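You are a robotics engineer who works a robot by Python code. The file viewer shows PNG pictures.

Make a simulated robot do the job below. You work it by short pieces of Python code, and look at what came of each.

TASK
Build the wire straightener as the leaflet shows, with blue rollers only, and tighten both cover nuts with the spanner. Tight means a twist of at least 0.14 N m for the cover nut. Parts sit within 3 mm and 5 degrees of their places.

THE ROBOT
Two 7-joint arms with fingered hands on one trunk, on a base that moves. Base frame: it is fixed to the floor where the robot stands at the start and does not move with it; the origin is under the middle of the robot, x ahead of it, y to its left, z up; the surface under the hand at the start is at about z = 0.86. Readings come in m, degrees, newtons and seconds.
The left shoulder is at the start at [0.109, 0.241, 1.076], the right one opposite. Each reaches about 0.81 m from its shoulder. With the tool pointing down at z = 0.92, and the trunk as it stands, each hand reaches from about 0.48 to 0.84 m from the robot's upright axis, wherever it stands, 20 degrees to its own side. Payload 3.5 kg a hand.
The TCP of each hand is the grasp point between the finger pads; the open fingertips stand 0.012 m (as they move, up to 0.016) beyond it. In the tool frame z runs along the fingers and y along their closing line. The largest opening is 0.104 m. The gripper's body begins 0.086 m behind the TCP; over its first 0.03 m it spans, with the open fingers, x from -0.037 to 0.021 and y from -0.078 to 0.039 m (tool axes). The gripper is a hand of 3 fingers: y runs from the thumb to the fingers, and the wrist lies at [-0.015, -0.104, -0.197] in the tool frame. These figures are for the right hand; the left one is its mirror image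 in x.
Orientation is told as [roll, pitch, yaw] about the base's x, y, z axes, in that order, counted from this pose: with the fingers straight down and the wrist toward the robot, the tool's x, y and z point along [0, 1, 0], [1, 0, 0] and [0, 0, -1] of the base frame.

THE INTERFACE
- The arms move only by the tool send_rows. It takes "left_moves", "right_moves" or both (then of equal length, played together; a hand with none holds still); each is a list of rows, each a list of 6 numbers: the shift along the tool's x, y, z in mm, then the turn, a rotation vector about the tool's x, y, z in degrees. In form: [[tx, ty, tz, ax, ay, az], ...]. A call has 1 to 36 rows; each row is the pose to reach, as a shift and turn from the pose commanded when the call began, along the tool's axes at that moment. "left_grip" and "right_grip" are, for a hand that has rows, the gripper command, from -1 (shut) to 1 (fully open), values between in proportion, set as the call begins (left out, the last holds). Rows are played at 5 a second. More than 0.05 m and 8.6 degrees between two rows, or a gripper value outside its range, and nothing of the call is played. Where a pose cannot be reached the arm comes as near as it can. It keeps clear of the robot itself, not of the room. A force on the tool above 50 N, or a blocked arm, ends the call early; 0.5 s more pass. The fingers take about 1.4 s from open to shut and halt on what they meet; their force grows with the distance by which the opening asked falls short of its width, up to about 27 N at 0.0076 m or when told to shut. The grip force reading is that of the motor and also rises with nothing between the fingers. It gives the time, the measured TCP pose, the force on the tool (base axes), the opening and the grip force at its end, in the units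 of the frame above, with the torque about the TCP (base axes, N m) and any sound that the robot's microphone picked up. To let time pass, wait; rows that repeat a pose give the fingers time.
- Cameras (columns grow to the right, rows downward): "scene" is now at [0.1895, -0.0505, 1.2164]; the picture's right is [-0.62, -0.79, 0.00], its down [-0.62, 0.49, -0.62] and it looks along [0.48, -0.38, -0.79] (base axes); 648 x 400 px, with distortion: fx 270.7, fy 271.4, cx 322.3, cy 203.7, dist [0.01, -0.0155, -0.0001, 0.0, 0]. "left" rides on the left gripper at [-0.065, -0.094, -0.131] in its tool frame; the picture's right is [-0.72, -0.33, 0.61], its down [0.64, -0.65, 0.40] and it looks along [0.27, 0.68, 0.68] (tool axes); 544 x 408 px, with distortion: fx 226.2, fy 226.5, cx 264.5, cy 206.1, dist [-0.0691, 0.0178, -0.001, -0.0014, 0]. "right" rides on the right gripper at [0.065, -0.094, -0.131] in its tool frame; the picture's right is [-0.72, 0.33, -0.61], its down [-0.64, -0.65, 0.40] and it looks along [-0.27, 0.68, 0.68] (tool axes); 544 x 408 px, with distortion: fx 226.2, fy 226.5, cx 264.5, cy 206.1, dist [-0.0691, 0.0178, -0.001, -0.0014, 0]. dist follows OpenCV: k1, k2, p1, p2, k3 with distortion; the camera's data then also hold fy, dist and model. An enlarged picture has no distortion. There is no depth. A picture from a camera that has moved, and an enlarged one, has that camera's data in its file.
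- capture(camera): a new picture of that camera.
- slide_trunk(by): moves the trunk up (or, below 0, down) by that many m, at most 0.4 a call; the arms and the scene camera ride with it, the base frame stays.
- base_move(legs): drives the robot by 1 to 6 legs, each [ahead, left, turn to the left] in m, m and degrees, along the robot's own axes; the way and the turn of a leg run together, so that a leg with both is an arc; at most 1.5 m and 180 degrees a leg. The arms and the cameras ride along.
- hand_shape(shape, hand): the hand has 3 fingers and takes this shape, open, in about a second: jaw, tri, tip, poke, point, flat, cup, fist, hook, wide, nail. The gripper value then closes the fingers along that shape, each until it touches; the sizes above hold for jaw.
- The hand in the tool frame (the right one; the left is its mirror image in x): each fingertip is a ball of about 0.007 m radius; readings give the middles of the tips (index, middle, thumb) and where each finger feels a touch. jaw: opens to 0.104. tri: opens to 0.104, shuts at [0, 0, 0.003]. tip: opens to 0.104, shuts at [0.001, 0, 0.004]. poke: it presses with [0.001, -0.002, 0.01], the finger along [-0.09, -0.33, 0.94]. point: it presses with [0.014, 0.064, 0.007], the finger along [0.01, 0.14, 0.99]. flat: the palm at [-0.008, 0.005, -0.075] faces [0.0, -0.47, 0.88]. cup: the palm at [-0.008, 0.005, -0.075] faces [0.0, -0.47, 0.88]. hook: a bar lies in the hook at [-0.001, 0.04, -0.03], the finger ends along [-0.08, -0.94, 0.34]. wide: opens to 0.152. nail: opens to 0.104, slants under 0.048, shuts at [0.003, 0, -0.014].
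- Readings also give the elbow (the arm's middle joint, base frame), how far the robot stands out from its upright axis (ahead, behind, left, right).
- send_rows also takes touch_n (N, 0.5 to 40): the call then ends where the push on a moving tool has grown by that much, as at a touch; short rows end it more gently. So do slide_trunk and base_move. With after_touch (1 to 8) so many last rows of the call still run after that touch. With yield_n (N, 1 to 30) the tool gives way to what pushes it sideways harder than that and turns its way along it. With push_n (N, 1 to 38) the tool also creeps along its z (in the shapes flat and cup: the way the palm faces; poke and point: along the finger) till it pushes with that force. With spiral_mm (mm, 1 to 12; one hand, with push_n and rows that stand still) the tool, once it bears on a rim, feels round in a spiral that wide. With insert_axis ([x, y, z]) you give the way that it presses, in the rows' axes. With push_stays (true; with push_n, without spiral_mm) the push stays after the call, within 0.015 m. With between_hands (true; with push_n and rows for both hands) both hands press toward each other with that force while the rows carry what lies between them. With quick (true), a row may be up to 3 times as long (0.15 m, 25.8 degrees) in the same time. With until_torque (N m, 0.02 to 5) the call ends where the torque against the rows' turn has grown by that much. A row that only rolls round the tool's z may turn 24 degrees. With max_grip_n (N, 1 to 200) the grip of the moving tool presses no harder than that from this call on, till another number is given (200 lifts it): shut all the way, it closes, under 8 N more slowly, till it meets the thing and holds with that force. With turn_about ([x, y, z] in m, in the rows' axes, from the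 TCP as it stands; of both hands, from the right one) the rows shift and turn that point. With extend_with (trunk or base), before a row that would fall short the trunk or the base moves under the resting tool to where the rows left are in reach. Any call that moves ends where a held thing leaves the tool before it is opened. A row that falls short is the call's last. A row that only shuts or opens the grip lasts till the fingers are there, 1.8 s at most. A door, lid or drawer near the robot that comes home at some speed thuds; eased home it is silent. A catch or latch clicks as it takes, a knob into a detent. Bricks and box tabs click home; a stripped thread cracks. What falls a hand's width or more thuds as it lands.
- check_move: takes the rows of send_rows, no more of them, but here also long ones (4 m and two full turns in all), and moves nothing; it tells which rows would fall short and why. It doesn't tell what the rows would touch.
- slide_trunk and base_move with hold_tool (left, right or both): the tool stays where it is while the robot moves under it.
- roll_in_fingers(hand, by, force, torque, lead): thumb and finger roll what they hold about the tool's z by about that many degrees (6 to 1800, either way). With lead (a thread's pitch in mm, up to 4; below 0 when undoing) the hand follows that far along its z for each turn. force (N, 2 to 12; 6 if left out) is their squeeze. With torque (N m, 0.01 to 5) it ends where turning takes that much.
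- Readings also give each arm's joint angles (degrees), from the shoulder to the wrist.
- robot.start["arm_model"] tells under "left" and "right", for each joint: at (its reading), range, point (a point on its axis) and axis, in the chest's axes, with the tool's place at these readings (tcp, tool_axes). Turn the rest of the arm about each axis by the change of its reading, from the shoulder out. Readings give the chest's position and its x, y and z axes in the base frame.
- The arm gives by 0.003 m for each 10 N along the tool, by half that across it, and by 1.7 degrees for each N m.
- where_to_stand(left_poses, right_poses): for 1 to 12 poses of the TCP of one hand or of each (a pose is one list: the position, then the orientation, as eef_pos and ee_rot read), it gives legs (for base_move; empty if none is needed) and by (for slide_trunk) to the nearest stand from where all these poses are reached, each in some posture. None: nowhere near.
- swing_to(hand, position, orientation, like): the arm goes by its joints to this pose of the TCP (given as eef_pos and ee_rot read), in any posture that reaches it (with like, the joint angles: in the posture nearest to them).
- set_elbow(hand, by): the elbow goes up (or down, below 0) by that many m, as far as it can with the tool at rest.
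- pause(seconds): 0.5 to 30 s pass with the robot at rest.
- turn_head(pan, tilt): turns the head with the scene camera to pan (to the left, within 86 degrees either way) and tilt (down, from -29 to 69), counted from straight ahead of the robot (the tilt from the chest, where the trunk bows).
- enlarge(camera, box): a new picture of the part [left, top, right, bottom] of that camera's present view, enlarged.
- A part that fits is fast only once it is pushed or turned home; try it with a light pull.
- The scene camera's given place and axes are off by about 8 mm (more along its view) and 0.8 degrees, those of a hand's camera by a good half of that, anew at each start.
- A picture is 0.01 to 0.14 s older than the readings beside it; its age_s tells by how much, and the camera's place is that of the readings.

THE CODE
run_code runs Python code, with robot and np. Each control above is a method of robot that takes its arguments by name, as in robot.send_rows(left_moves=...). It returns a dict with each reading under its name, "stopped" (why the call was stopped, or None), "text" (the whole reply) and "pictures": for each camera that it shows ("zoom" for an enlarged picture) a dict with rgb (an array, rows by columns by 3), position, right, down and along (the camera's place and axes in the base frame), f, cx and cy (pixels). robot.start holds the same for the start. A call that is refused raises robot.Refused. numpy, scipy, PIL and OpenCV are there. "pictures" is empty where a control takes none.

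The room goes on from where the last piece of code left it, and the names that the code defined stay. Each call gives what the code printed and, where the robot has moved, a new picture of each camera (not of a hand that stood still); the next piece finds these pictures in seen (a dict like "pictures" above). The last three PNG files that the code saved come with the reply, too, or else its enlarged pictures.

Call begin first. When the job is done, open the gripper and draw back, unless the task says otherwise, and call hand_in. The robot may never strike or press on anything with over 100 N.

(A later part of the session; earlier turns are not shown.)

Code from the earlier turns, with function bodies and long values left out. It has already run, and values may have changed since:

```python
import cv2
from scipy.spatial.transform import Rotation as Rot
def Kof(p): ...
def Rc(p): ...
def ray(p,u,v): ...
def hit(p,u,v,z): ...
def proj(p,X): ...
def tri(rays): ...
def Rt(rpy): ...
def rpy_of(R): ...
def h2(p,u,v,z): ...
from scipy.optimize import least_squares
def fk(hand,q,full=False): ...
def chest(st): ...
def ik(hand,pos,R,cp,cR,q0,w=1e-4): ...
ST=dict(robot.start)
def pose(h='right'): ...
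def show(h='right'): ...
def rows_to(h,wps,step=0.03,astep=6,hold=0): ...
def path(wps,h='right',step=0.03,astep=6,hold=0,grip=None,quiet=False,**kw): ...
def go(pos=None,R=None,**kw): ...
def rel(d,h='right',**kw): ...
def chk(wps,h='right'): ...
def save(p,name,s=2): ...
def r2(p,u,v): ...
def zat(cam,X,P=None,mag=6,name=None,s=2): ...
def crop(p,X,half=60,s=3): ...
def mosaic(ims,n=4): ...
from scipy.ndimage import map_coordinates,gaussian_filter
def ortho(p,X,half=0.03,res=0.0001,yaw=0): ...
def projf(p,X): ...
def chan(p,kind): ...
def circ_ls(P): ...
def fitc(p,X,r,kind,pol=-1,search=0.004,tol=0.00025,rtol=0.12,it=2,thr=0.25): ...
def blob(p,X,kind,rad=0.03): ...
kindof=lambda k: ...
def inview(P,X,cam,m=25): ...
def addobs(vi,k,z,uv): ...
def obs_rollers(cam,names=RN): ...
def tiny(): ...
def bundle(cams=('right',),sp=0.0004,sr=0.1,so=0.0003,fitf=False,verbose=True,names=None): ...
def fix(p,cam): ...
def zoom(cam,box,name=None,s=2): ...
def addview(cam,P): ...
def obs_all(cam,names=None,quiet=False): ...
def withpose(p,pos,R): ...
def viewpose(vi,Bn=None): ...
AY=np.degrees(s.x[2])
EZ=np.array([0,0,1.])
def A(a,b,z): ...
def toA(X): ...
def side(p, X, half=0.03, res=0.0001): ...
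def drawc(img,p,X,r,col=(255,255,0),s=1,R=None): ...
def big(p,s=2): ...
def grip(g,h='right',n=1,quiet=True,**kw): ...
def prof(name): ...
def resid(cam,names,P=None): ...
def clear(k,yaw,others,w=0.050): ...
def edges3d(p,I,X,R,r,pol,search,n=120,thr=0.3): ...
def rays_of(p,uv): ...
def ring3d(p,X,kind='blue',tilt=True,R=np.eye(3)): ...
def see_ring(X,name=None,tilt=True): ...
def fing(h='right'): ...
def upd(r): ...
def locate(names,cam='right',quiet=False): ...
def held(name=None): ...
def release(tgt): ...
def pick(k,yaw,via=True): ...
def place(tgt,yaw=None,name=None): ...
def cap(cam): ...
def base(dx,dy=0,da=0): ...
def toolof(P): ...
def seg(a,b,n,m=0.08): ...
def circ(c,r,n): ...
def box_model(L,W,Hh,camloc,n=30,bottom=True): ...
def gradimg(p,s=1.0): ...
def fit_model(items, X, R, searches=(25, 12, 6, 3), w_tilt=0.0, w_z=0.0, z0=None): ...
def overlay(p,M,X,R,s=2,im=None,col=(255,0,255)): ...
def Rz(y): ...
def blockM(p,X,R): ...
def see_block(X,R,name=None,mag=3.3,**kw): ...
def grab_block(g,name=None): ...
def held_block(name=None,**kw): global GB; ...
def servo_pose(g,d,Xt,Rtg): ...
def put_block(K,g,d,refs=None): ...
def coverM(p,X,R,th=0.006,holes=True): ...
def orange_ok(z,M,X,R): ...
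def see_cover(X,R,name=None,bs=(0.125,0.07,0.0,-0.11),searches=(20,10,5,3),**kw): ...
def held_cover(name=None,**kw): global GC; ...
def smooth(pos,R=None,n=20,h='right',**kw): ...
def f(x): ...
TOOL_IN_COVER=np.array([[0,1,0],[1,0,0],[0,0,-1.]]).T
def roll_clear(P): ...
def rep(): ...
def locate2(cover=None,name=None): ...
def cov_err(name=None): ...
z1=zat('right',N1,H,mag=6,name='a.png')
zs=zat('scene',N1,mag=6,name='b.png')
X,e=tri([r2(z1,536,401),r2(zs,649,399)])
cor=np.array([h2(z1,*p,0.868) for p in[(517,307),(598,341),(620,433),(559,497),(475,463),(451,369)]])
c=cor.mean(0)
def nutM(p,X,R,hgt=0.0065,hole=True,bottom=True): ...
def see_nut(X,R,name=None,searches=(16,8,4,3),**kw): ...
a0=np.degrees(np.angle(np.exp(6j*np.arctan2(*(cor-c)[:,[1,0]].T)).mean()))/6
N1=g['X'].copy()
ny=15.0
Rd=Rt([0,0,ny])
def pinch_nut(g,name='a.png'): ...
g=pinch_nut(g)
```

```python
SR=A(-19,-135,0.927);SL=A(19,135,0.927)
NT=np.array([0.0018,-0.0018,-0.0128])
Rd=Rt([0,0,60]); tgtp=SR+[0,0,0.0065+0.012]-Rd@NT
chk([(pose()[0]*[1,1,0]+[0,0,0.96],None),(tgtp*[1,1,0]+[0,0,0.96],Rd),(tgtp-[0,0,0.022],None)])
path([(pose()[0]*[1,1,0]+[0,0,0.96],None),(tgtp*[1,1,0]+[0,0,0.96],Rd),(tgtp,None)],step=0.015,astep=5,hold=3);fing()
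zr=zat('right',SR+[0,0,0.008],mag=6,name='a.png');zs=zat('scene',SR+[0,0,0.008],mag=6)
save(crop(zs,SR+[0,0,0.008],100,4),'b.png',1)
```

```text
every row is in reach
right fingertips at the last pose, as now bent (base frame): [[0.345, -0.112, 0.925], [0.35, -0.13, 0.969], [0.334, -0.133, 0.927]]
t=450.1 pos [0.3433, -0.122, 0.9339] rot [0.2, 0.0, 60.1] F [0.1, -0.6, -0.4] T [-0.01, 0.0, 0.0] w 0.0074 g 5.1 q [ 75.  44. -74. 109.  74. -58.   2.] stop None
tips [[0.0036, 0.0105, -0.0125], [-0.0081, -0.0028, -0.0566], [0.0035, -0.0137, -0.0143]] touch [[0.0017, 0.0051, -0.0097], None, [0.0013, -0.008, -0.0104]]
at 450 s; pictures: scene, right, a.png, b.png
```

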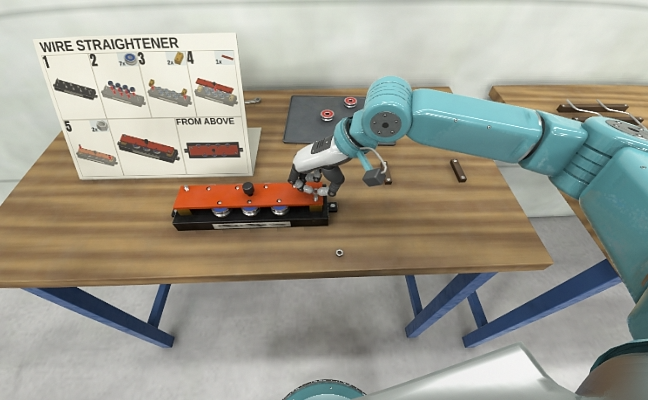

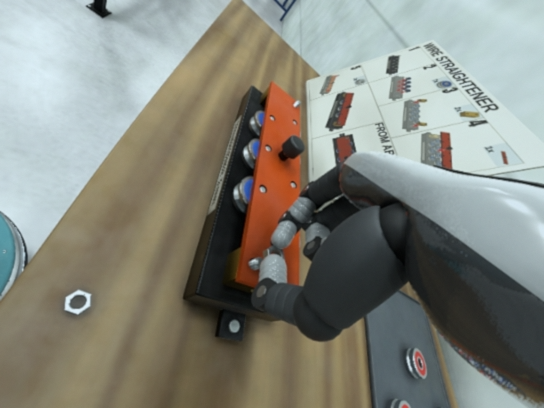

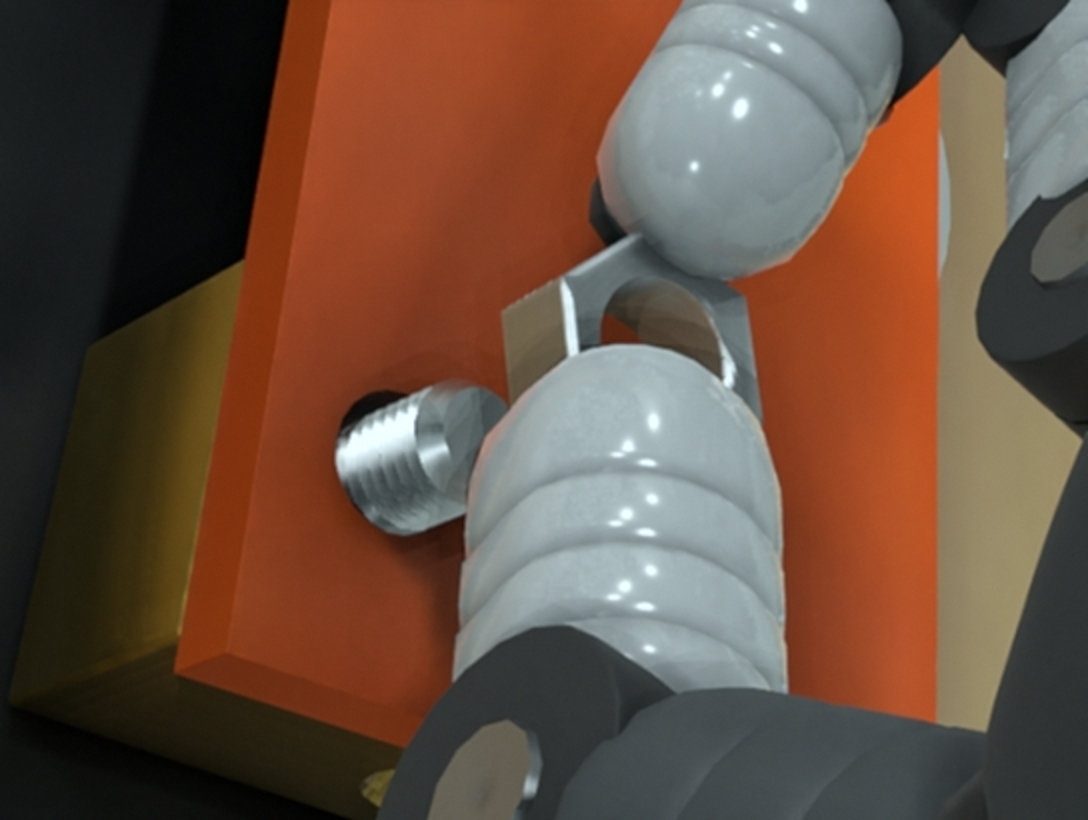

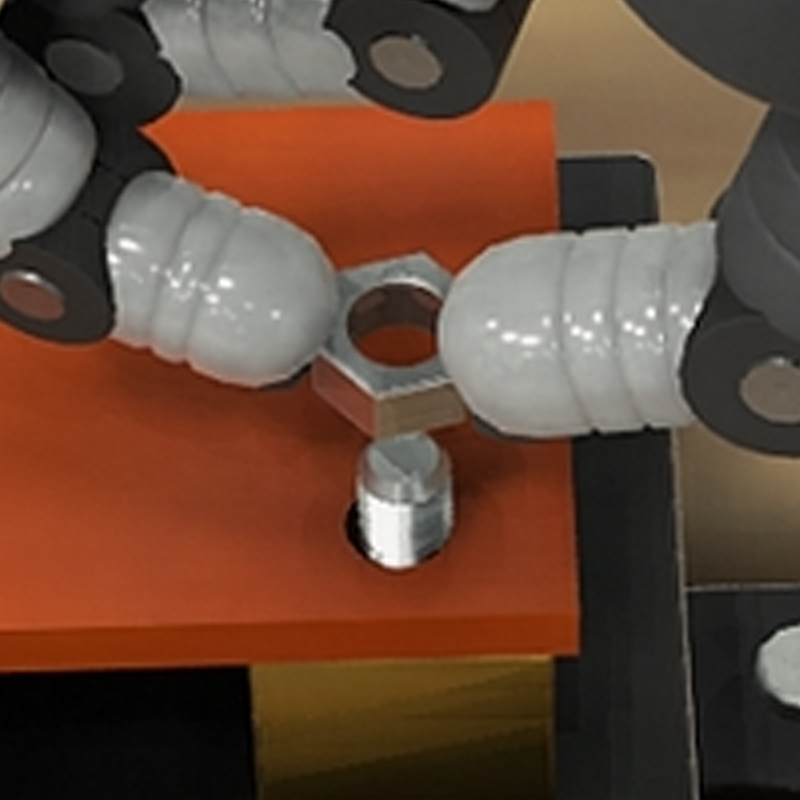

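```python
def fit2(items,X,R,searches=(12,6,3,2),w_rot=(0,0,0),w_pos=(0,0,0)):
    X=np.array(X,float);R=np.array(R);X0=X.copy();R0_=R.copy();w_rot=np.array(w_rot,float);w_pos=np.array(w_pos,float)
    for srch0 in searches:
        D=[];tot=0
        for p,Mf in items:
            M=Mf(p,X,R) if callable(Mf) else Mf
            if not len(M): continue
            scale=p['f']/np.linalg.norm(X-p['position'])/7000   # 1 = 7 px/mm
            srch=max(2,srch0*min(1,scale)); tot+=len(M)
            G=gradimg(p); Pw=X+M[:,:3]@R.T; uv=projf(p,Pw); t=projf(p,Pw+1e-4*M[:,3:]@R.T)-uv
            t/=np.linalg.norm(t,axis=1)[:,None]; n=np.c_[-t[:,1],t[:,0]]
            s=np.arange(-srch,srch+.01,0.25); S=uv[:,None]+s[None,:,None]*n[:,None]
            V=np.stack([sum(map_coordinates(g,[S[...,1]+o*t[:,1:2],S[...,0]+o*t[:,0:1]],order=1,mode='nearest') for o in(-1,0,1))/3 for g in G])
            gm=np.sqrt((np.gradient(V,axis=2)**2).sum(0))*4; sc=np.sqrt(gm)*np.exp(-0.5*(s/(srch*0.9))**2)
            pk=(gm[:,1:-1]>=gm[:,2:])&(gm[:,1:-1]>=gm[:,:-2]); sc[:,1:-1]*=pk; sc[:,[0,-1]]=0
            k=sc.argmax(1); gg=gm[np.arange(len(k)),k]; h_,w_=p['rgb'].shape[:2]
            ok=(gg>1.5)&(k>0)&(uv[:,0]>2)&(uv[:,0]<w_-3)&(uv[:,1]>2)&(uv[:,1]<h_-3)
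            D.append((p,M[ok],S[np.arange(len(k)),k][ok],n[ok]))
        def f(x):
            Rn=Rot.from_rotvec(x[3:]).as_matrix()@R
            return np.r_[np.concatenate([((projf(p,x[:3]+M[:,:3]@Rn.T)-S)*n).sum(1) for p,M,S,n in D]),w_rot*np.degrees(Rot.from_matrix(Rn@R0_.T).as_rotvec()),w_pos*1e3*(x[:3]-X0)]
        nE=sum(len(d[1]) for d in D); fs=max(0.6,srch0/6)
        def fr(x):
            e=f(x); e[:nE]=np.sign(e[:nE])*fs*np.sqrt(np.log1p((e[:nE]/fs)**2)); return e
        so=least_squares(fr,np.r_[X,0,0,0],x_scale=[1e-3]*3+[0.02]*3)
        e=f(so.x)[:nE]; X=so.x[:3];R=Rot.from_rotvec(so.x[3:]).as_matrix()@R
    return dict(X=X,R=R,n=(np.abs(e)<1).sum()/tot,yaw=np.degrees(np.arctan2(R[1,0],R[0,0])),tilt=np.degrees(R[:2,2]))
CAPS=[]
def set_caps(tp,tR,r=0.0080):
    global CAPS
    ti,_,tt=np.array(ST['right_fingertips']); 
    if ST['right_shape']=='nail': ki,kt=np.array([-0.004,0.020,0.001]),np.array([-0.004,-0.022,-0.002])
    else: ki,kt=np.array([0,0.012,-0.011]),np.array([0,-0.008,-0.016])
    CAPS=[(tp+tR@ti,tp+tR@(ti+ki),r),(tp+tR@tt,tp+tR@(tt+kt),r),(tp+tR@(tt+kt),tp+tR@(tt+kt+[0,-0.008,-0.035]),0.011)]
def vis(p,M,X,R,extra=()):
    Pw=X+M[:,:3]@R.T; o=p['position']; ok=np.ones(len(M),bool); L=np.linalg.norm(Pw-o,axis=1); d=(Pw-o)/L[:,None]
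    for a,b,r in list(CAPS)+list(extra):
        for t in np.linspace(0,1,12):
            c=a+(b-a)*t; s=d@(c-o); ok&=~((np.linalg.norm(o+d*s[:,None]-c,axis=1)<r)&(s<L+0.002))
    uv=projf(p,Pw);h_,w_=p['rgb'].shape[:2]
    return M[ok&(uv[:,0]>2)&(uv[:,0]<w_-3)&(uv[:,1]>2)&(uv[:,1]<h_-3)]
def studM(p,X,R):
    cl=R.T@(p['position']-X); u=np.r_[cl[:2],0];u/=np.linalg.norm(u); v=np.cross(EZ,u)
    c4=circ((0,0,-0.001),0.004,40); 
    return np.vstack([circ((0,0,0),0.003,24),c4[(c4[:,:3]@u)>0],seg(v*.004-EZ*.001,v*.004-EZ*.008,10),seg(-v*.004-EZ*.001,-v*.004-EZ*.008,10)])
def coverE(p,X,R): return box_model(0.058,0.300,0.005,R.T@(p['position']-X),n=60)
CTOP=A(0,0.4,0.917)
def anchor(z,near,rad=0.07):
    def Mf(p,X,R):
        M=vis(p,coverE(p,X,R),X,R); M=M[np.linalg.norm(X+M[:,:3]@R.T-near,axis=1)<rad]; return orange_ok(p,M,X,R)
    g=fit2([(z,Mf)],CTOP,Rz(AY),searches=(14,7,3,2),w_rot=(300,300,300),w_pos=(1,1,3))
    q=dict(z);q['position']=z['position']+(CTOP-g['X']);q['d']=CTOP-g['X'];q['an']=g['n'];q['_g']=z['_g'];return q
def ovl(z,parts,C,half,s):
    im=crop(z,C,half,s); u0=proj(z,C)
    for M,X,R,col in parts:
        for u,v in (projf(z,X+M[:,:3]@R.T)-u0+half)*s:
            if abs(u)<4000 and abs(v)<4000: cv2.circle(im,(int(round(u*8)),int(round(v*8))),9,col,-1,cv2.LINE_AA,3)
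    return im
def nut_vs_stud(S,nt,ntR,name='a.png',fitstud=True,wr=(0.1,0.1,0.1)):
    zr=zat('right',S+[0,0,0.006],mag=5); zs=zat('scene',S+[0,0,0.006],mag=6)
    tp,tR=toolof(zr); set_caps(tp,tR)
    zr=anchor(zr,S); tp=tp+zr['d']; set_caps(tp,tR); zs=anchor(zs,S)
    Xn,Rn=tp+tR@nt,tR@ntR
    nf=lambda p,X,R: vis(p,nutM(p,X,R),X,R)
    gn=fit2([(zr,nf),(zs,nf)],Xn,Rn,searches=(14,8,4,3,2),w_rot=wr,w_pos=(.3,.3,.3))
    ex=[(gn['X']-gn['R'][:,2]*0.003,)*2+(0.008,)]
    sf=lambda p,X,R: vis(p,studM(p,X,R),X,R,ex)
    gs=fit2([(zr,sf),(zs,sf)],S,np.eye(3),searches=(7,4,2),w_rot=(300,300,300),w_pos=(1,1,3)) if fitstud else dict(X=S,R=np.eye(3),n=0)
    gn['tool']=tR.T@(gn['X']-tp);gn['toolR']=tR.T@gn['R'];gn['tp']=tp;gn['tR']=tR;gn['stud']=gs['X']
    gn['bot']=gn['X']-gn['R'][:,2]*0.0065
    print('anchors',(zr['d']*1e3).round(1),round(zr['an'],2),(zs['d']*1e3).round(1),round(zs['an'],2),'stud',toA(gs['X']).round(4),round(gs['n'],2))
    print('nut bottom - stud top mm',((gn['bot']-gs['X'])*1e3).round(2),'yaw',round(gn['yaw'],1),'tilt',gn['tilt'].round(1),'n',round(gn['n'],2),'tool',(gn['tool']*1e3).round(1))
    ims=[]
    for z,half,s in((zr,130,2.5),(zs,65,5)):
        parts=[(nf(z,gn['X'],gn['R']),gn['X'],gn['R'],(255,0,255)),(sf(z,gs['X'],gs['R']),gs['X'],gs['R'],(0,255,0)),(vis(z,coverE(z,CTOP,Rz(AY)),CTOP,Rz(AY)),CTOP,Rz(AY),(0,255,255))]
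        im=cv2.warpAffine(z['rgb'],np.array([[s,0,(half-proj(z,S+[0,0,.005])[0])*s],[0,s,(half-proj(z,S+[0,0,.005])[1])*s]],float),(650,650),flags=cv2.INTER_CUBIC)
        u0=proj(z,S+[0,0,.005])
        for M,X,R,col in parts:
            if len(M):
              for u,v in (projf(z,X+M[:,:3]@R.T)-u0+half)*s:
                if abs(u)<4000 and abs(v)<4000: cv2.circle(im,(int(round(u*8)),int(round(v*8))),8,col,-1,cv2.LINE_AA,3)
        ims.append(im)
    if name: save(np.hstack(ims),name,1)
    return gn
gn=nut_vs_stud(SR,NT,TOOL_IN_COVER.T)
```

```text
anchors [-0.9 -0.4 -1.1] 0.49 [-0.7  0.1 -0.2] 0.75 stud [ -19.0333 -135.2412    0.9261] 0.81
nut bottom - stud top mm [ 0.46  0.19 11.79] yaw 59.1 tilt [-7.3  1.4] n 0.97 tool [  2.   -1.1 -10.4]
at 450 s; pictures: a.png
```

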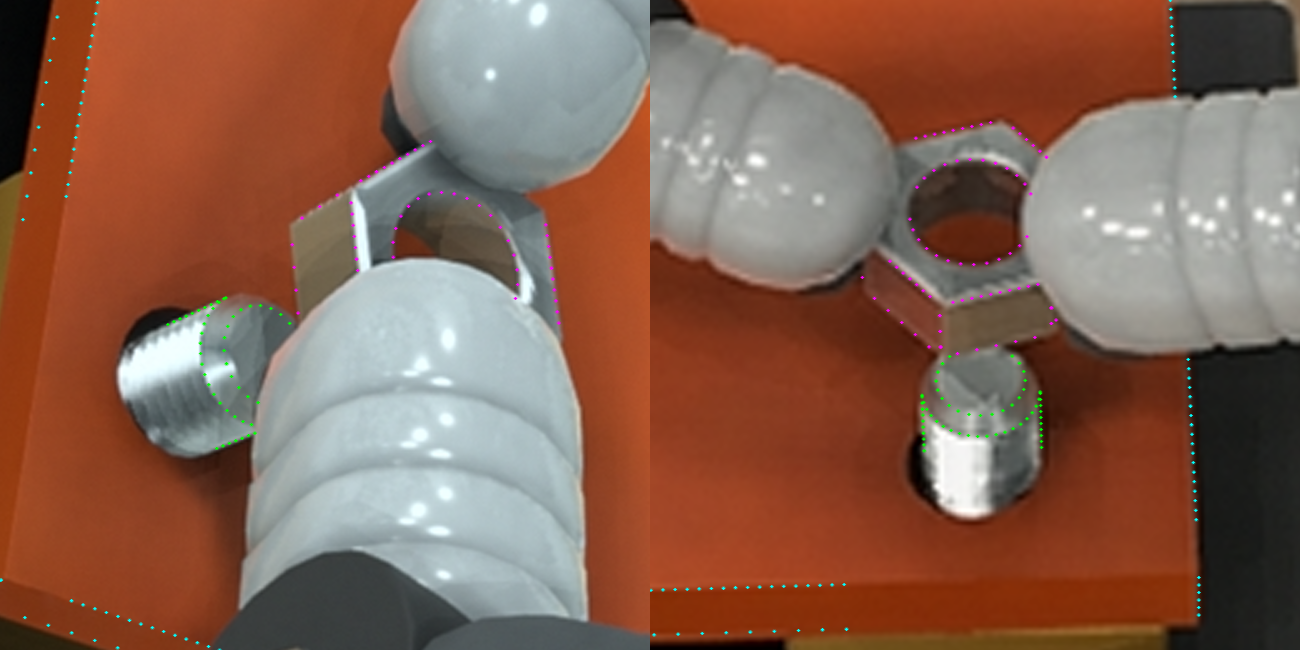

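```python
def nut_servo(gn,gap,level=True):
    Rtg=Rz(gn['yaw']) if level else gn['R']
    return servo_pose(gn,np.zeros(3),gn['stud']+[0,0,gap]+Rtg[:,2]*0.0065,Rtg)
pn,Rn=nut_servo(gn,0.004)
go(pn,Rn,step=0.002,astep=2,hold=2,touch_n=3)
gn=nut_vs_stud(SR,gn['tool'],gn['toolR'])
```

```text
t=451.5 pos [0.3436, -0.1225, 0.9259] rot [7.2, 2.2, 60.7] F [-0.1, 0.3, 0.5] T [-0.03, -0.01, 0.0] w 0.0074 g 4.6 q [ 75.  42. -74. 102.  83. -60.  -3.] stop None
anchors [ 0.4 -0.1 -0. ] 0.6 [-0.7  0.2 -0.1] 0.76 stud [ -18.6597 -135.1317    0.927 ] 1.0
nut bottom - stud top mm [-0.25 -0.54  2.73] yaw 59.3 tilt [0.7 1.2] n 0.92 tool [  2.8  -2.1 -11.8]
at 452 s; pictures: scene, right, a.png
```

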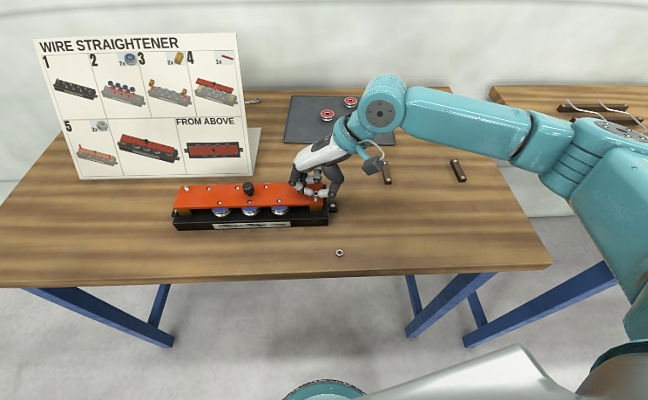

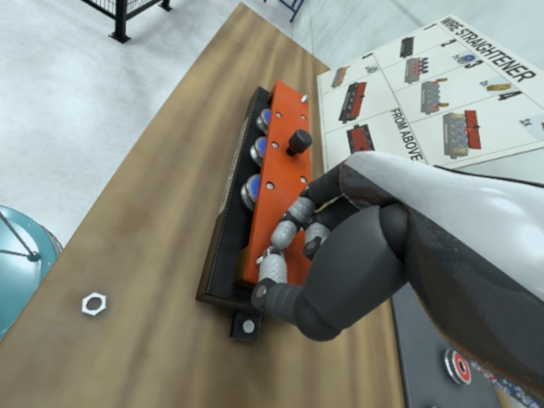

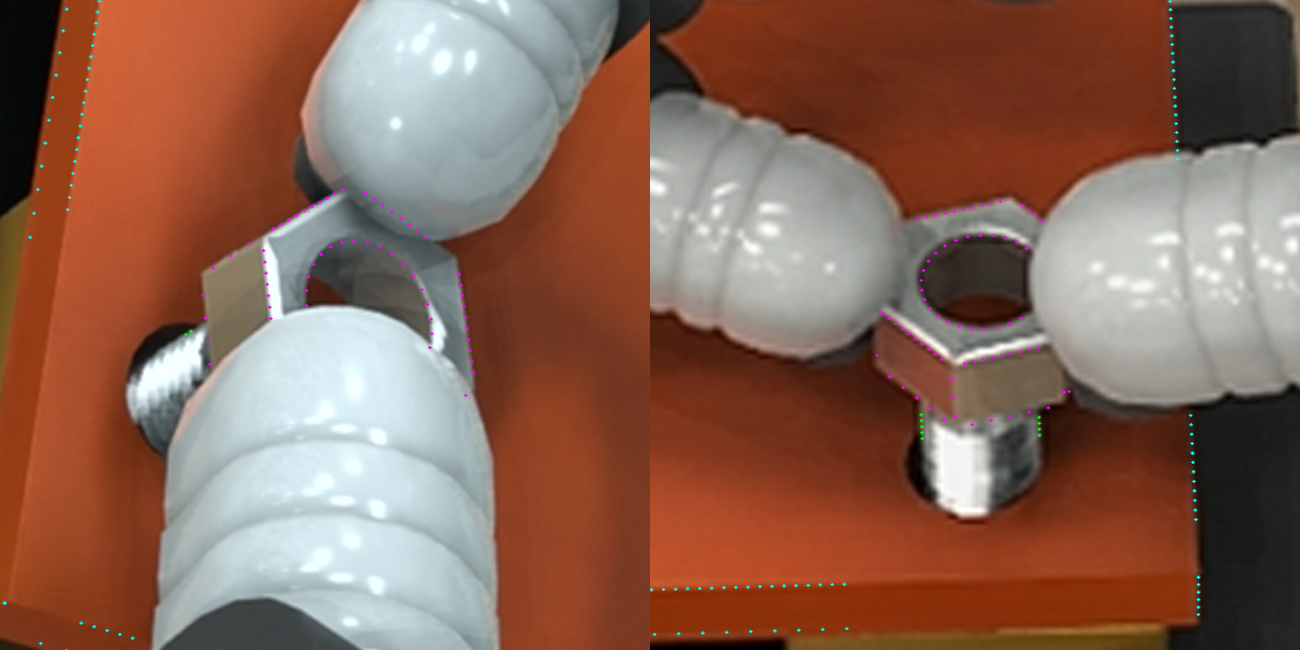

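```python
p,R=pose()
r=path([(p+[0.0001,0.0005,-0.001],None),(p+[0.0001,0.0005,-0.006],None)],step=0.0005,touch_n=2);fing()
gn=nut_vs_stud(SR,gn['tool'],gn['toolR'],fitstud=False)
```

```text
t=454.9 pos [0.344, -0.122, 0.9207] rot [7.2, 2.2, 60.7] F [0.7, 0.6, 0.7] T [0.01, -0.02, 0.0] w 0.0073 g 4.5 q [ 74.  42. -74. 102.  83. -59.  -4.] stop stopped in row 13 (right hand): the force on the tool changed by as much as was asked; the commanded pose now lies on the row's line, as far along as the tool got
tips [[0.0036, 0.0105, -0.0125], [-0.0081, -0.0028, -0.0566], [0.0035, -0.0137, -0.0143]] touch [[-0.0008, 0.0037, -0.008], None, [0.0003, -0.0083, -0.0082]]
anchors [-0.  -0.3 -0. ] 0.68 [-0.8  0.2 -0.1] 0.77 stud [ -19.    -135.       0.927] 0
nut bottom - stud top mm [-0.18  0.38 -2.71] yaw 65.5 tilt [-2.1 -5.8] n 0.82 tool [ 3.1 -2.  -9.8]
at 455 s; pictures: scene, right, a.png
```

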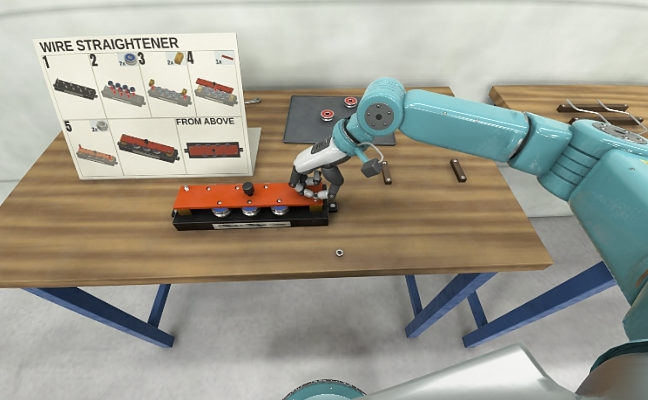

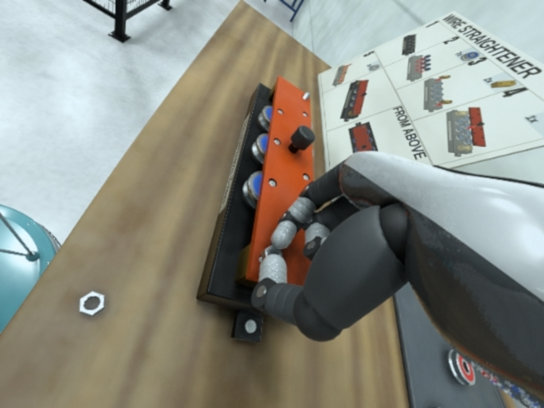

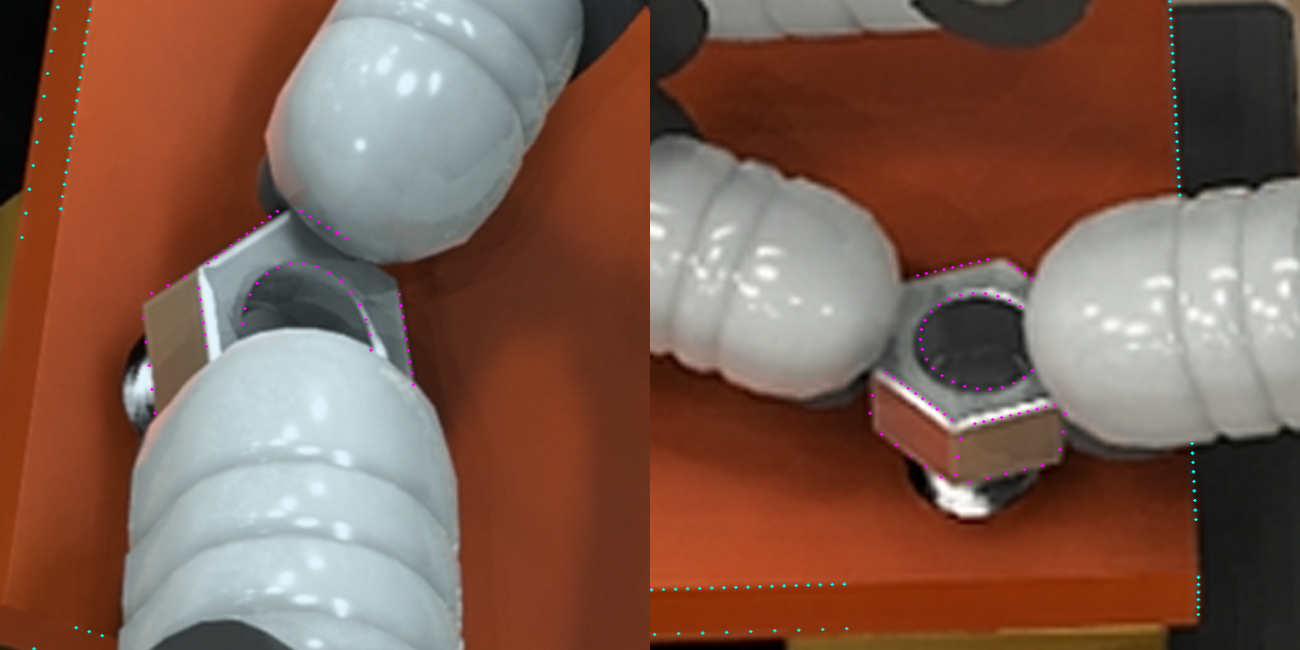

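```python
r=upd(robot.roll_in_fingers(hand='right',by=180,force=5,lead=1.25,torque=0.03));show();fing()
def tail(r): print([l for l in r['text'].split('\n') if ':' not in l[:32] or l.startswith(('sound','stopped','roll','heard'))])
tail(r);print(r['text'][-400:])
def look(S,name='a.png'):
    zr=zat('right',S,mag=5); zs=zat('scene',S,mag=6)
    save(np.hstack([cv2.resize(crop(zr,S,150,2),(600,600)),crop(zs,S,75,4)]),name,1)
look(SR)
```

```text
t=467.6 pos [0.3424, -0.1213, 0.9203] rot [7.2, 2.2, 60.7] F [0.7, 0.5, -0.2] T [0.0, 0.01, 0.01] w 0.0144 g 0.0 q [ 74.  42. -74. 102.  82. -59.  -4.] stop None
tips [[0.0087, 0.0141, -0.0135], [-0.0093, -0.0025, -0.0499], [-0.0023, -0.0155, -0.0154]] touch None
[]
[74.1, 42.3, -73.7, 102.2, 82.4, -59.1, -3.5]
right_elbow: [0.158, -0.443, 1.1094]
trunk travel left (down, up): [-0.294, 0.46]
robot x, y, heading: [-0.1393, -0.0197, 0.1]
stands out: [0.531, 0.24, 0.599, 0.494]
chest position: [-0.0899, -0.0207, 1.1991]
chest axes: [[0.9913, -0.0003, -0.132], [0.0003, 1.0, 0.0], [0.132, 0.0, 0.9913]]
head pan, tilt: [-15.0, 52.0]
fingers rolled: 180.0
strokes: 6
at 468 s; pictures: scene, right, a.png
```

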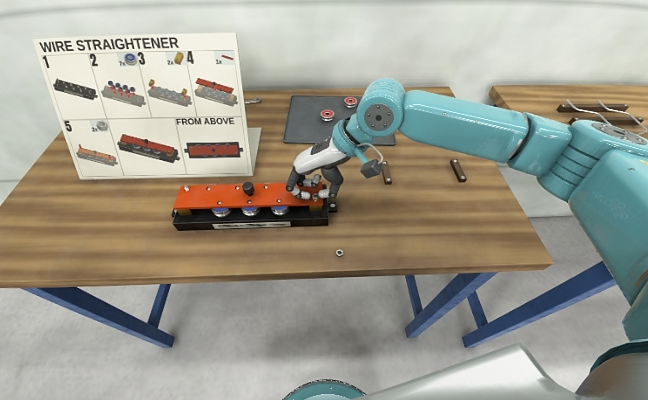

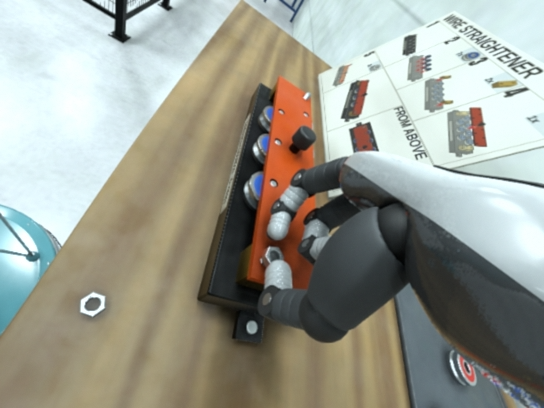

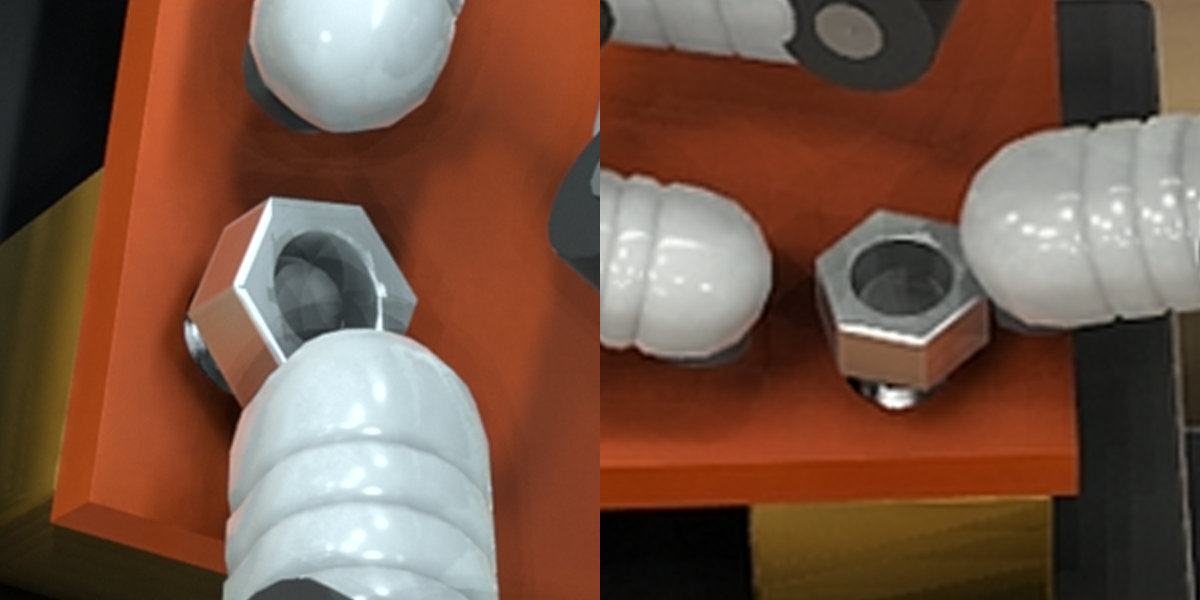

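```python
def edge_score(p,M,X,R):
    if len(M)<5: return 0
    G=gradimg(p); Pw=X+M[:,:3]@R.T; uv=projf(p,Pw); t=projf(p,Pw+1e-4*M[:,3:]@R.T)-uv
    t/=np.linalg.norm(t,axis=1)[:,None]; n=np.c_[-t[:,1],t[:,0]]; a,b=uv+1.5*n,uv-1.5*n
    v=np.sqrt(sum((map_coordinates(g,[a[:,1],a[:,0]],order=1,mode='nearest')-map_coordinates(g,[b[:,1],b[:,0]],order=1,mode='nearest'))**2 for g in G))
    return np.sqrt(v).mean()
def nut_on(S,name='a.png',zr_=(0.9225,0.9325),cams=('right','scene'),caps=True):
    global CAPS
    zs=[]
    zr=zat('right',S,mag=5); tp,tR=toolof(zr); set_caps(tp,tR); zr=anchor(zr,S); tp=tp+zr['d']; set_caps(tp,tR)
    if 'right' in cams: zs.append(zr)
    if 'scene' in cams: zs.append(anchor(zat('scene',S,mag=6),S))
    nf=lambda p,X,R: vis(p,nutM(p,X,R,hole=X[2]>0.9275),X,R)
    best=[]
    for zt in np.arange(*zr_,0.0004):
        for y in np.arange(0,60,3):
            X=np.r_[S[:2],zt]; best.append((sum(edge_score(z,nf(z,X,Rz(y)),X,Rz(y)) for z in zs),zt,y))
    _,zt,y=max(best)
    gn=fit2([(z,nf) for z in zs],np.r_[S[:2],zt],Rz(y),searches=(6,4,2),w_rot=(1,1,0),w_pos=(4,4,0))
    gn['tool']=tR.T@(gn['X']-tp);gn['tp']=tp;gn['tR']=tR
    print('nut top',toA(gn['X']).round(4),'yaw',round(gn['yaw']%60,1),'tilt',gn['tilt'].round(1),'n',round(gn['n'],2),'tool',(gn['tool']*1e3).round(1))
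    if name: save(np.hstack([cv2.resize(ovl(z,[(nf(z,gn['X'],gn['R']),gn['X'],gn['R'],(255,0,255))],S,*((125,2) if z is zr else (62,4))),(500,500)) for z in zs]),name,1)
    return gn
gn=nut_on(SR,'a.png')
def centre_on(gn,yaw,want=(0.0028,-0.0008,-0.0115),**kw):
    Rd=Rt([0,0,yaw]); return go(pose()[0]+(gn['X']-Rd@np.array(want)-gn['tp']),Rd,step=0.002,astep=2,hold=1,**kw)
centre_on(gn,60)
r=upd(robot.roll_in_fingers(hand='right',by=360,force=5,lead=1.25,torque=0.03));show();print(r['text'][-120:])
gn=nut_on(SR,'b.png')
```

```text
nut top [ -18.9055 -135.0495    0.929 ] yaw 30.2 tilt [-1.8 -0.7] n 0.83 tool [ 1.7 -1.8 -9. ]
t=468.9 pos [0.3452, -0.1237, 0.9171] rot [0.0, 0.3, 59.8] F [-0.3, -0.1, -0.5] T [0.0, 0.03, 0.0] w 0.0177 g 0.0 q [ 73.  44. -75. 108.  72. -57.   2.] stop None
t=491.3 pos [0.3433, -0.1243, 0.9163] rot [0.1, 0.3, 59.8] F [-0.4, -0.5, -0.2] T [0.0, -0.01, 0.0] w 0.0167 g 0.1 q [ 73.  44. -75. 108.  72. -56.   2.] stop None
0003, -0.132], [0.0003, 1.0, 0.0], [0.132, 0.0, 0.9913]]
head pan, tilt: [-15.0, 52.0]
fingers rolled: 362.0
strokes: 10
nut top [ -18.7991 -135.0537    0.9275] yaw 51.0 tilt [ 1.8 -0.3] n 0.64 tool [  2.1  -2.  -10. ]
at 491 s; pictures: scene, right, a.png, b.png
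```

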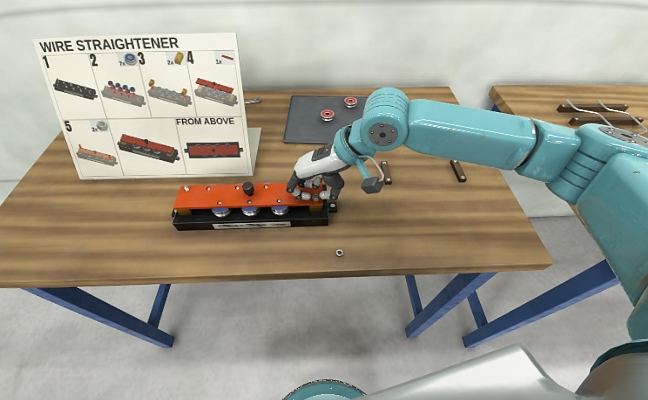

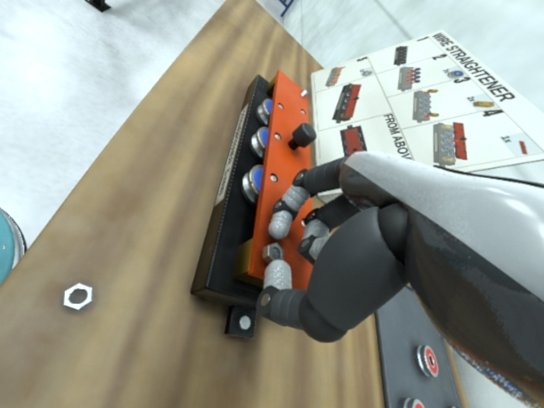

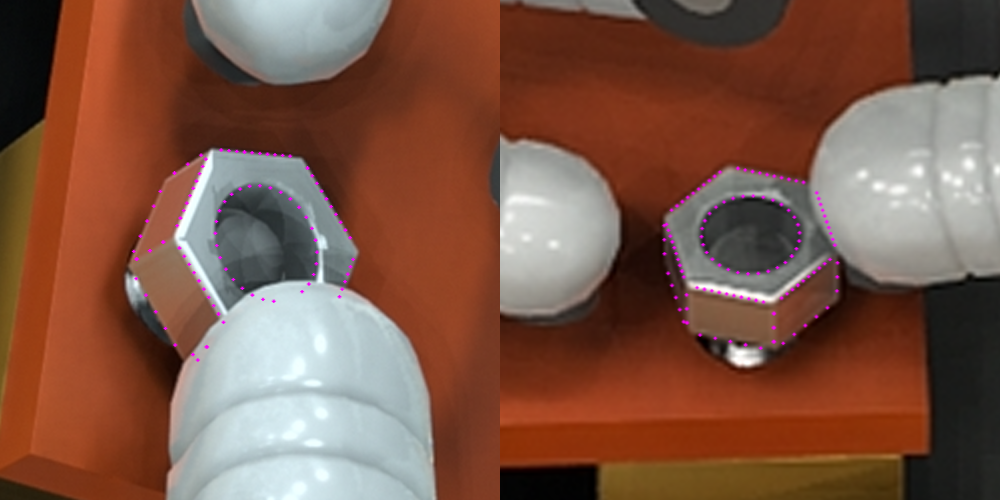

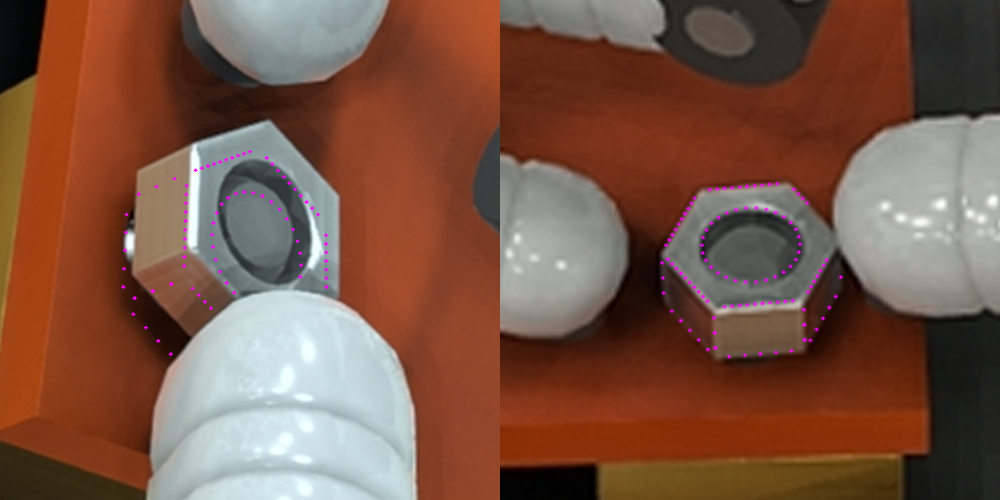

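```python
def anchor_d(cam,S,mag):
    z=zat(cam,S,mag=mag); return anchor(z,S,rad=0.09)
def nut_on(S,name='a.png',zr_=(0.9225,0.9325),cams=('right','scene')):
    zs=[]
    zr=zat('right',S,mag=5); tp,tR=toolof(zr); set_caps(tp,tR); a=anchor_d('right',S,2.5); zr['position']=zr['position']+a['d']; tp=tp+a['d']; set_caps(tp,tR)
    if 'right' in cams: zs.append(zr)
    if 'scene' in cams: zs.append(anchor(zat('scene',S,mag=6),S))
    nf=lambda p,X,R: vis(p,nutM(p,X,R,hole=X[2]>0.9275),X,R)
    best=[]
    for zt in np.arange(*zr_,0.0004):
        for y in np.arange(0,60,3):
            X=np.r_[S[:2],zt]; best.append((sum(edge_score(z,nf(z,X,Rz(y)),X,Rz(y)) for z in zs),zt,y))
    _,zt,y=max(best)
    gn=fit2([(z,nf) for z in zs],np.r_[S[:2],zt],Rz(y),searches=(6,4,2),w_rot=(1,1,0),w_pos=(4,4,0))
    gn['tool']=tR.T@(gn['X']-tp);gn['tp']=tp;gn['tR']=tR
    print('anchor',(a['d']*1e3).round(1),round(a['an'],2),'nut top',toA(gn['X']).round(4),'yaw',round(gn['yaw']%60,1),'tilt',gn['tilt'].round(1),'n',round(gn['n'],2),'tool',(gn['tool']*1e3).round(1))
    if name: save(np.hstack([cv2.resize(ovl(z,[(nf(z,gn['X'],gn['R']),gn['X'],gn['R'],(255,0,255))],S,*((125,2) if z is zr else (62,4))),(500,500)) for z in zs]),name,1)
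    return gn
gn=nut_on(SR,None)
r=upd(robot.roll_in_fingers(hand='right',by=720,force=5,lead=1.25,torque=0.03));show();print(r['text'][-120:])
gn=nut_on(SR,'b.png')
```

```text
anchor [-1.3  0.9 -0.1] 0.62 nut top [ -18.6359 -135.0725    0.9271] yaw 50.4 tilt [-0.1  0. ] n 0.74 tool [ 1.5 -1.9 -9.6]
t=529.6 pos [0.3441, -0.1244, 0.913] rot [0.1, 0.3, 59.8] F [-0.4, -0.1, 0.1] T [0.0, 0.02, 0.02] w 0.0167 g 0.0 q [ 73.  44. -75. 108.  72. -56.   2.] stop the twist at the wrist rose to the torque asked for
 pan, tilt: [-15.0, 52.0]
fingers rolled: 711.0
strokes: 18
stopped: the twist at the wrist rose to the torque asked for
anchor [-0.8  0.4 -0. ] 0.61 nut top [ -19.4576 -134.8404    0.9247] yaw 17.9 tilt [1.  0.1] n 0.72 tool [  3.1  -2.1 -11.4]
at 530 s; pictures: scene, b.png
```

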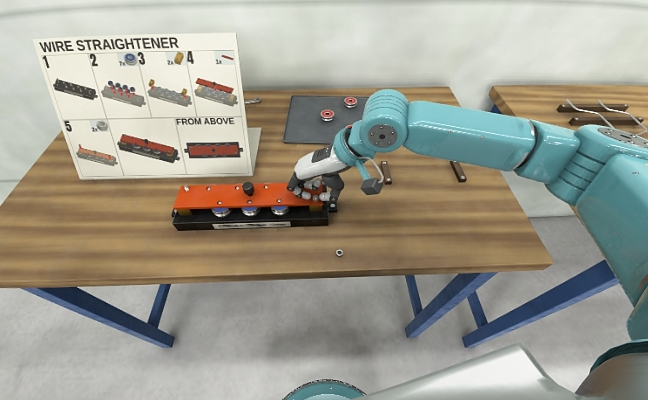

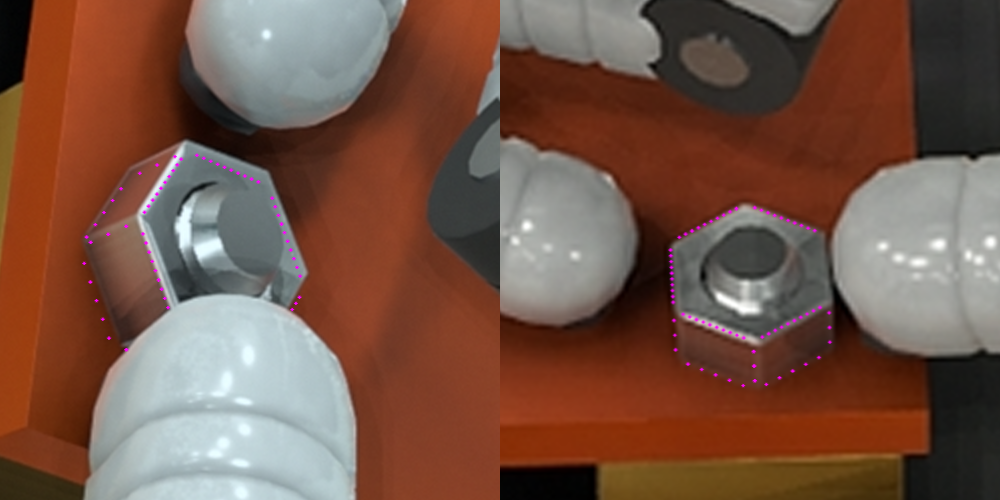

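```python
rel([0,0,0.0005],quiet=True)
for i in range(2):
    r=upd(robot.roll_in_fingers(hand='right',by=40,force=5,lead=1.25,torque=0.05));show();print(r['text'][-110:].replace('\n',' | '))
    gn=nut_on(SR,'ab'[i]+'.png')
```

```text
t=537.6 pos [0.3445, -0.1237, 0.9151] rot [0.1, 0.3, 59.8] F [-0.5, 0.7, 1.2] T [0.04, -0.01, -0.03] w 0.0165 g 0.2 q [ 73.  44. -75. 108.  72. -56.   2.] stop None
.132], [0.0003, 1.0, 0.0], [0.132, 0.0, 0.9913]] | head pan, tilt: [-15.0, 52.0] | fingers rolled: 38.0 | strokes: 2
anchor [-0.8  0.  -0.5] 0.7 nut top [ -18.8477 -135.0954    0.9236] yaw 17.7 tilt [-1.9 -0.5] n 0.96 tool [ 3.7 -0.7 -9.8]
t=546.9 pos [0.3445, -0.1237, 0.9151] rot [0.1, 0.3, 59.8] F [-0.8, 0.1, 0.4] T [-0.01, -0.01, 0.02] w 0.0151 g 0.0 q [ 73.  44. -75. 108.  72. -56.   2.] stop None
.132], [0.0003, 1.0, 0.0], [0.132, 0.0, 0.9913]] | head pan, tilt: [-15.0, 52.0] | fingers rolled: 41.0 | strokes: 3
anchor [-0.9 -0.  -0.5] 0.69 nut top [ -18.7834 -135.0394    0.9235] yaw 17.4 tilt [-2.  -0.4] n 0.92 tool [ 3.6 -0.5 -9.7]
at 547 s; pictures: scene, a.png, b.png
```

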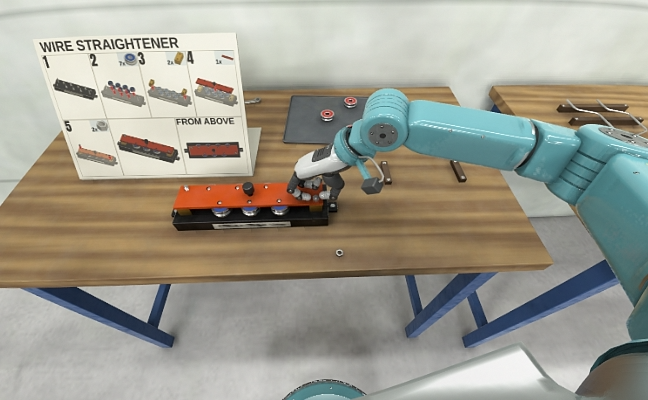

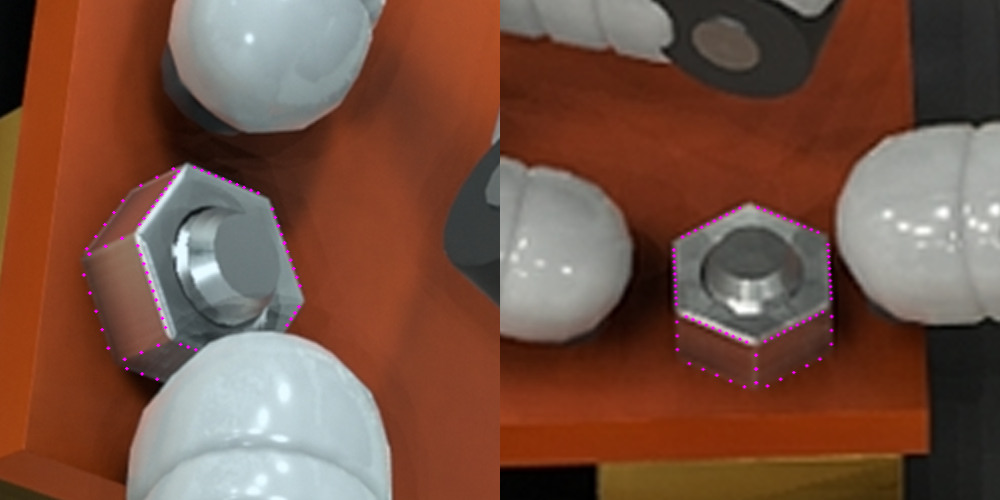

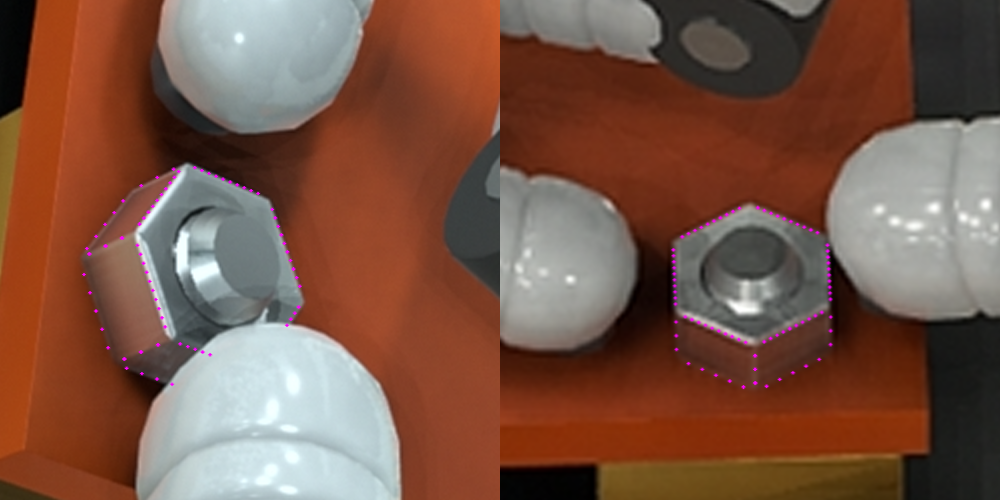

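```python
grip(-0.5)
rel([0,0,0.06],step=0.01)
go([0.36,-0.16,0.99],[0,0,10])
base(-0.12,0.0)
N2=np.array([0.241,-0.146,0.868])
go([0.235,-0.158,0.93],[0,0,10],hold=2)
z1=zat('right',N2,mag=6,name='a.png')
```

```text
t=549.0 pos [0.3431, -0.1245, 0.9743] rot [0.1, 0.3, 59.8] F [-0.1, -0.5, 0.1] T [0.0, 0.05, 0.01] w 0.0252 g 0.0 q [ 79.  44. -71. 110.  77. -63.   3.] stop None
t=551.1 pos [0.3606, -0.158, 0.9912] rot [0.4, -0.1, 9.9] F [-0.1, 0.8, 1.3] T [0.02, -0.02, -0.01] w 0.0252 g 0.0 q [ 80.  43. -71. 120.  49. -84.  62.] stop None
base [-0.2618, -0.0203, 0.0] None
t=553.7 pos [0.2355, -0.159, 0.93] rot [0.2, -0.1, 10.0] F [0.7, -0.6, -0.5] T [0.0, 0.01, 0.04] w 0.0252 g 0.0 q [ 72.  44. -75. 120.  40. -79.  64.] stop None
at 554 s; pictures: scene, right, left, a.png
```

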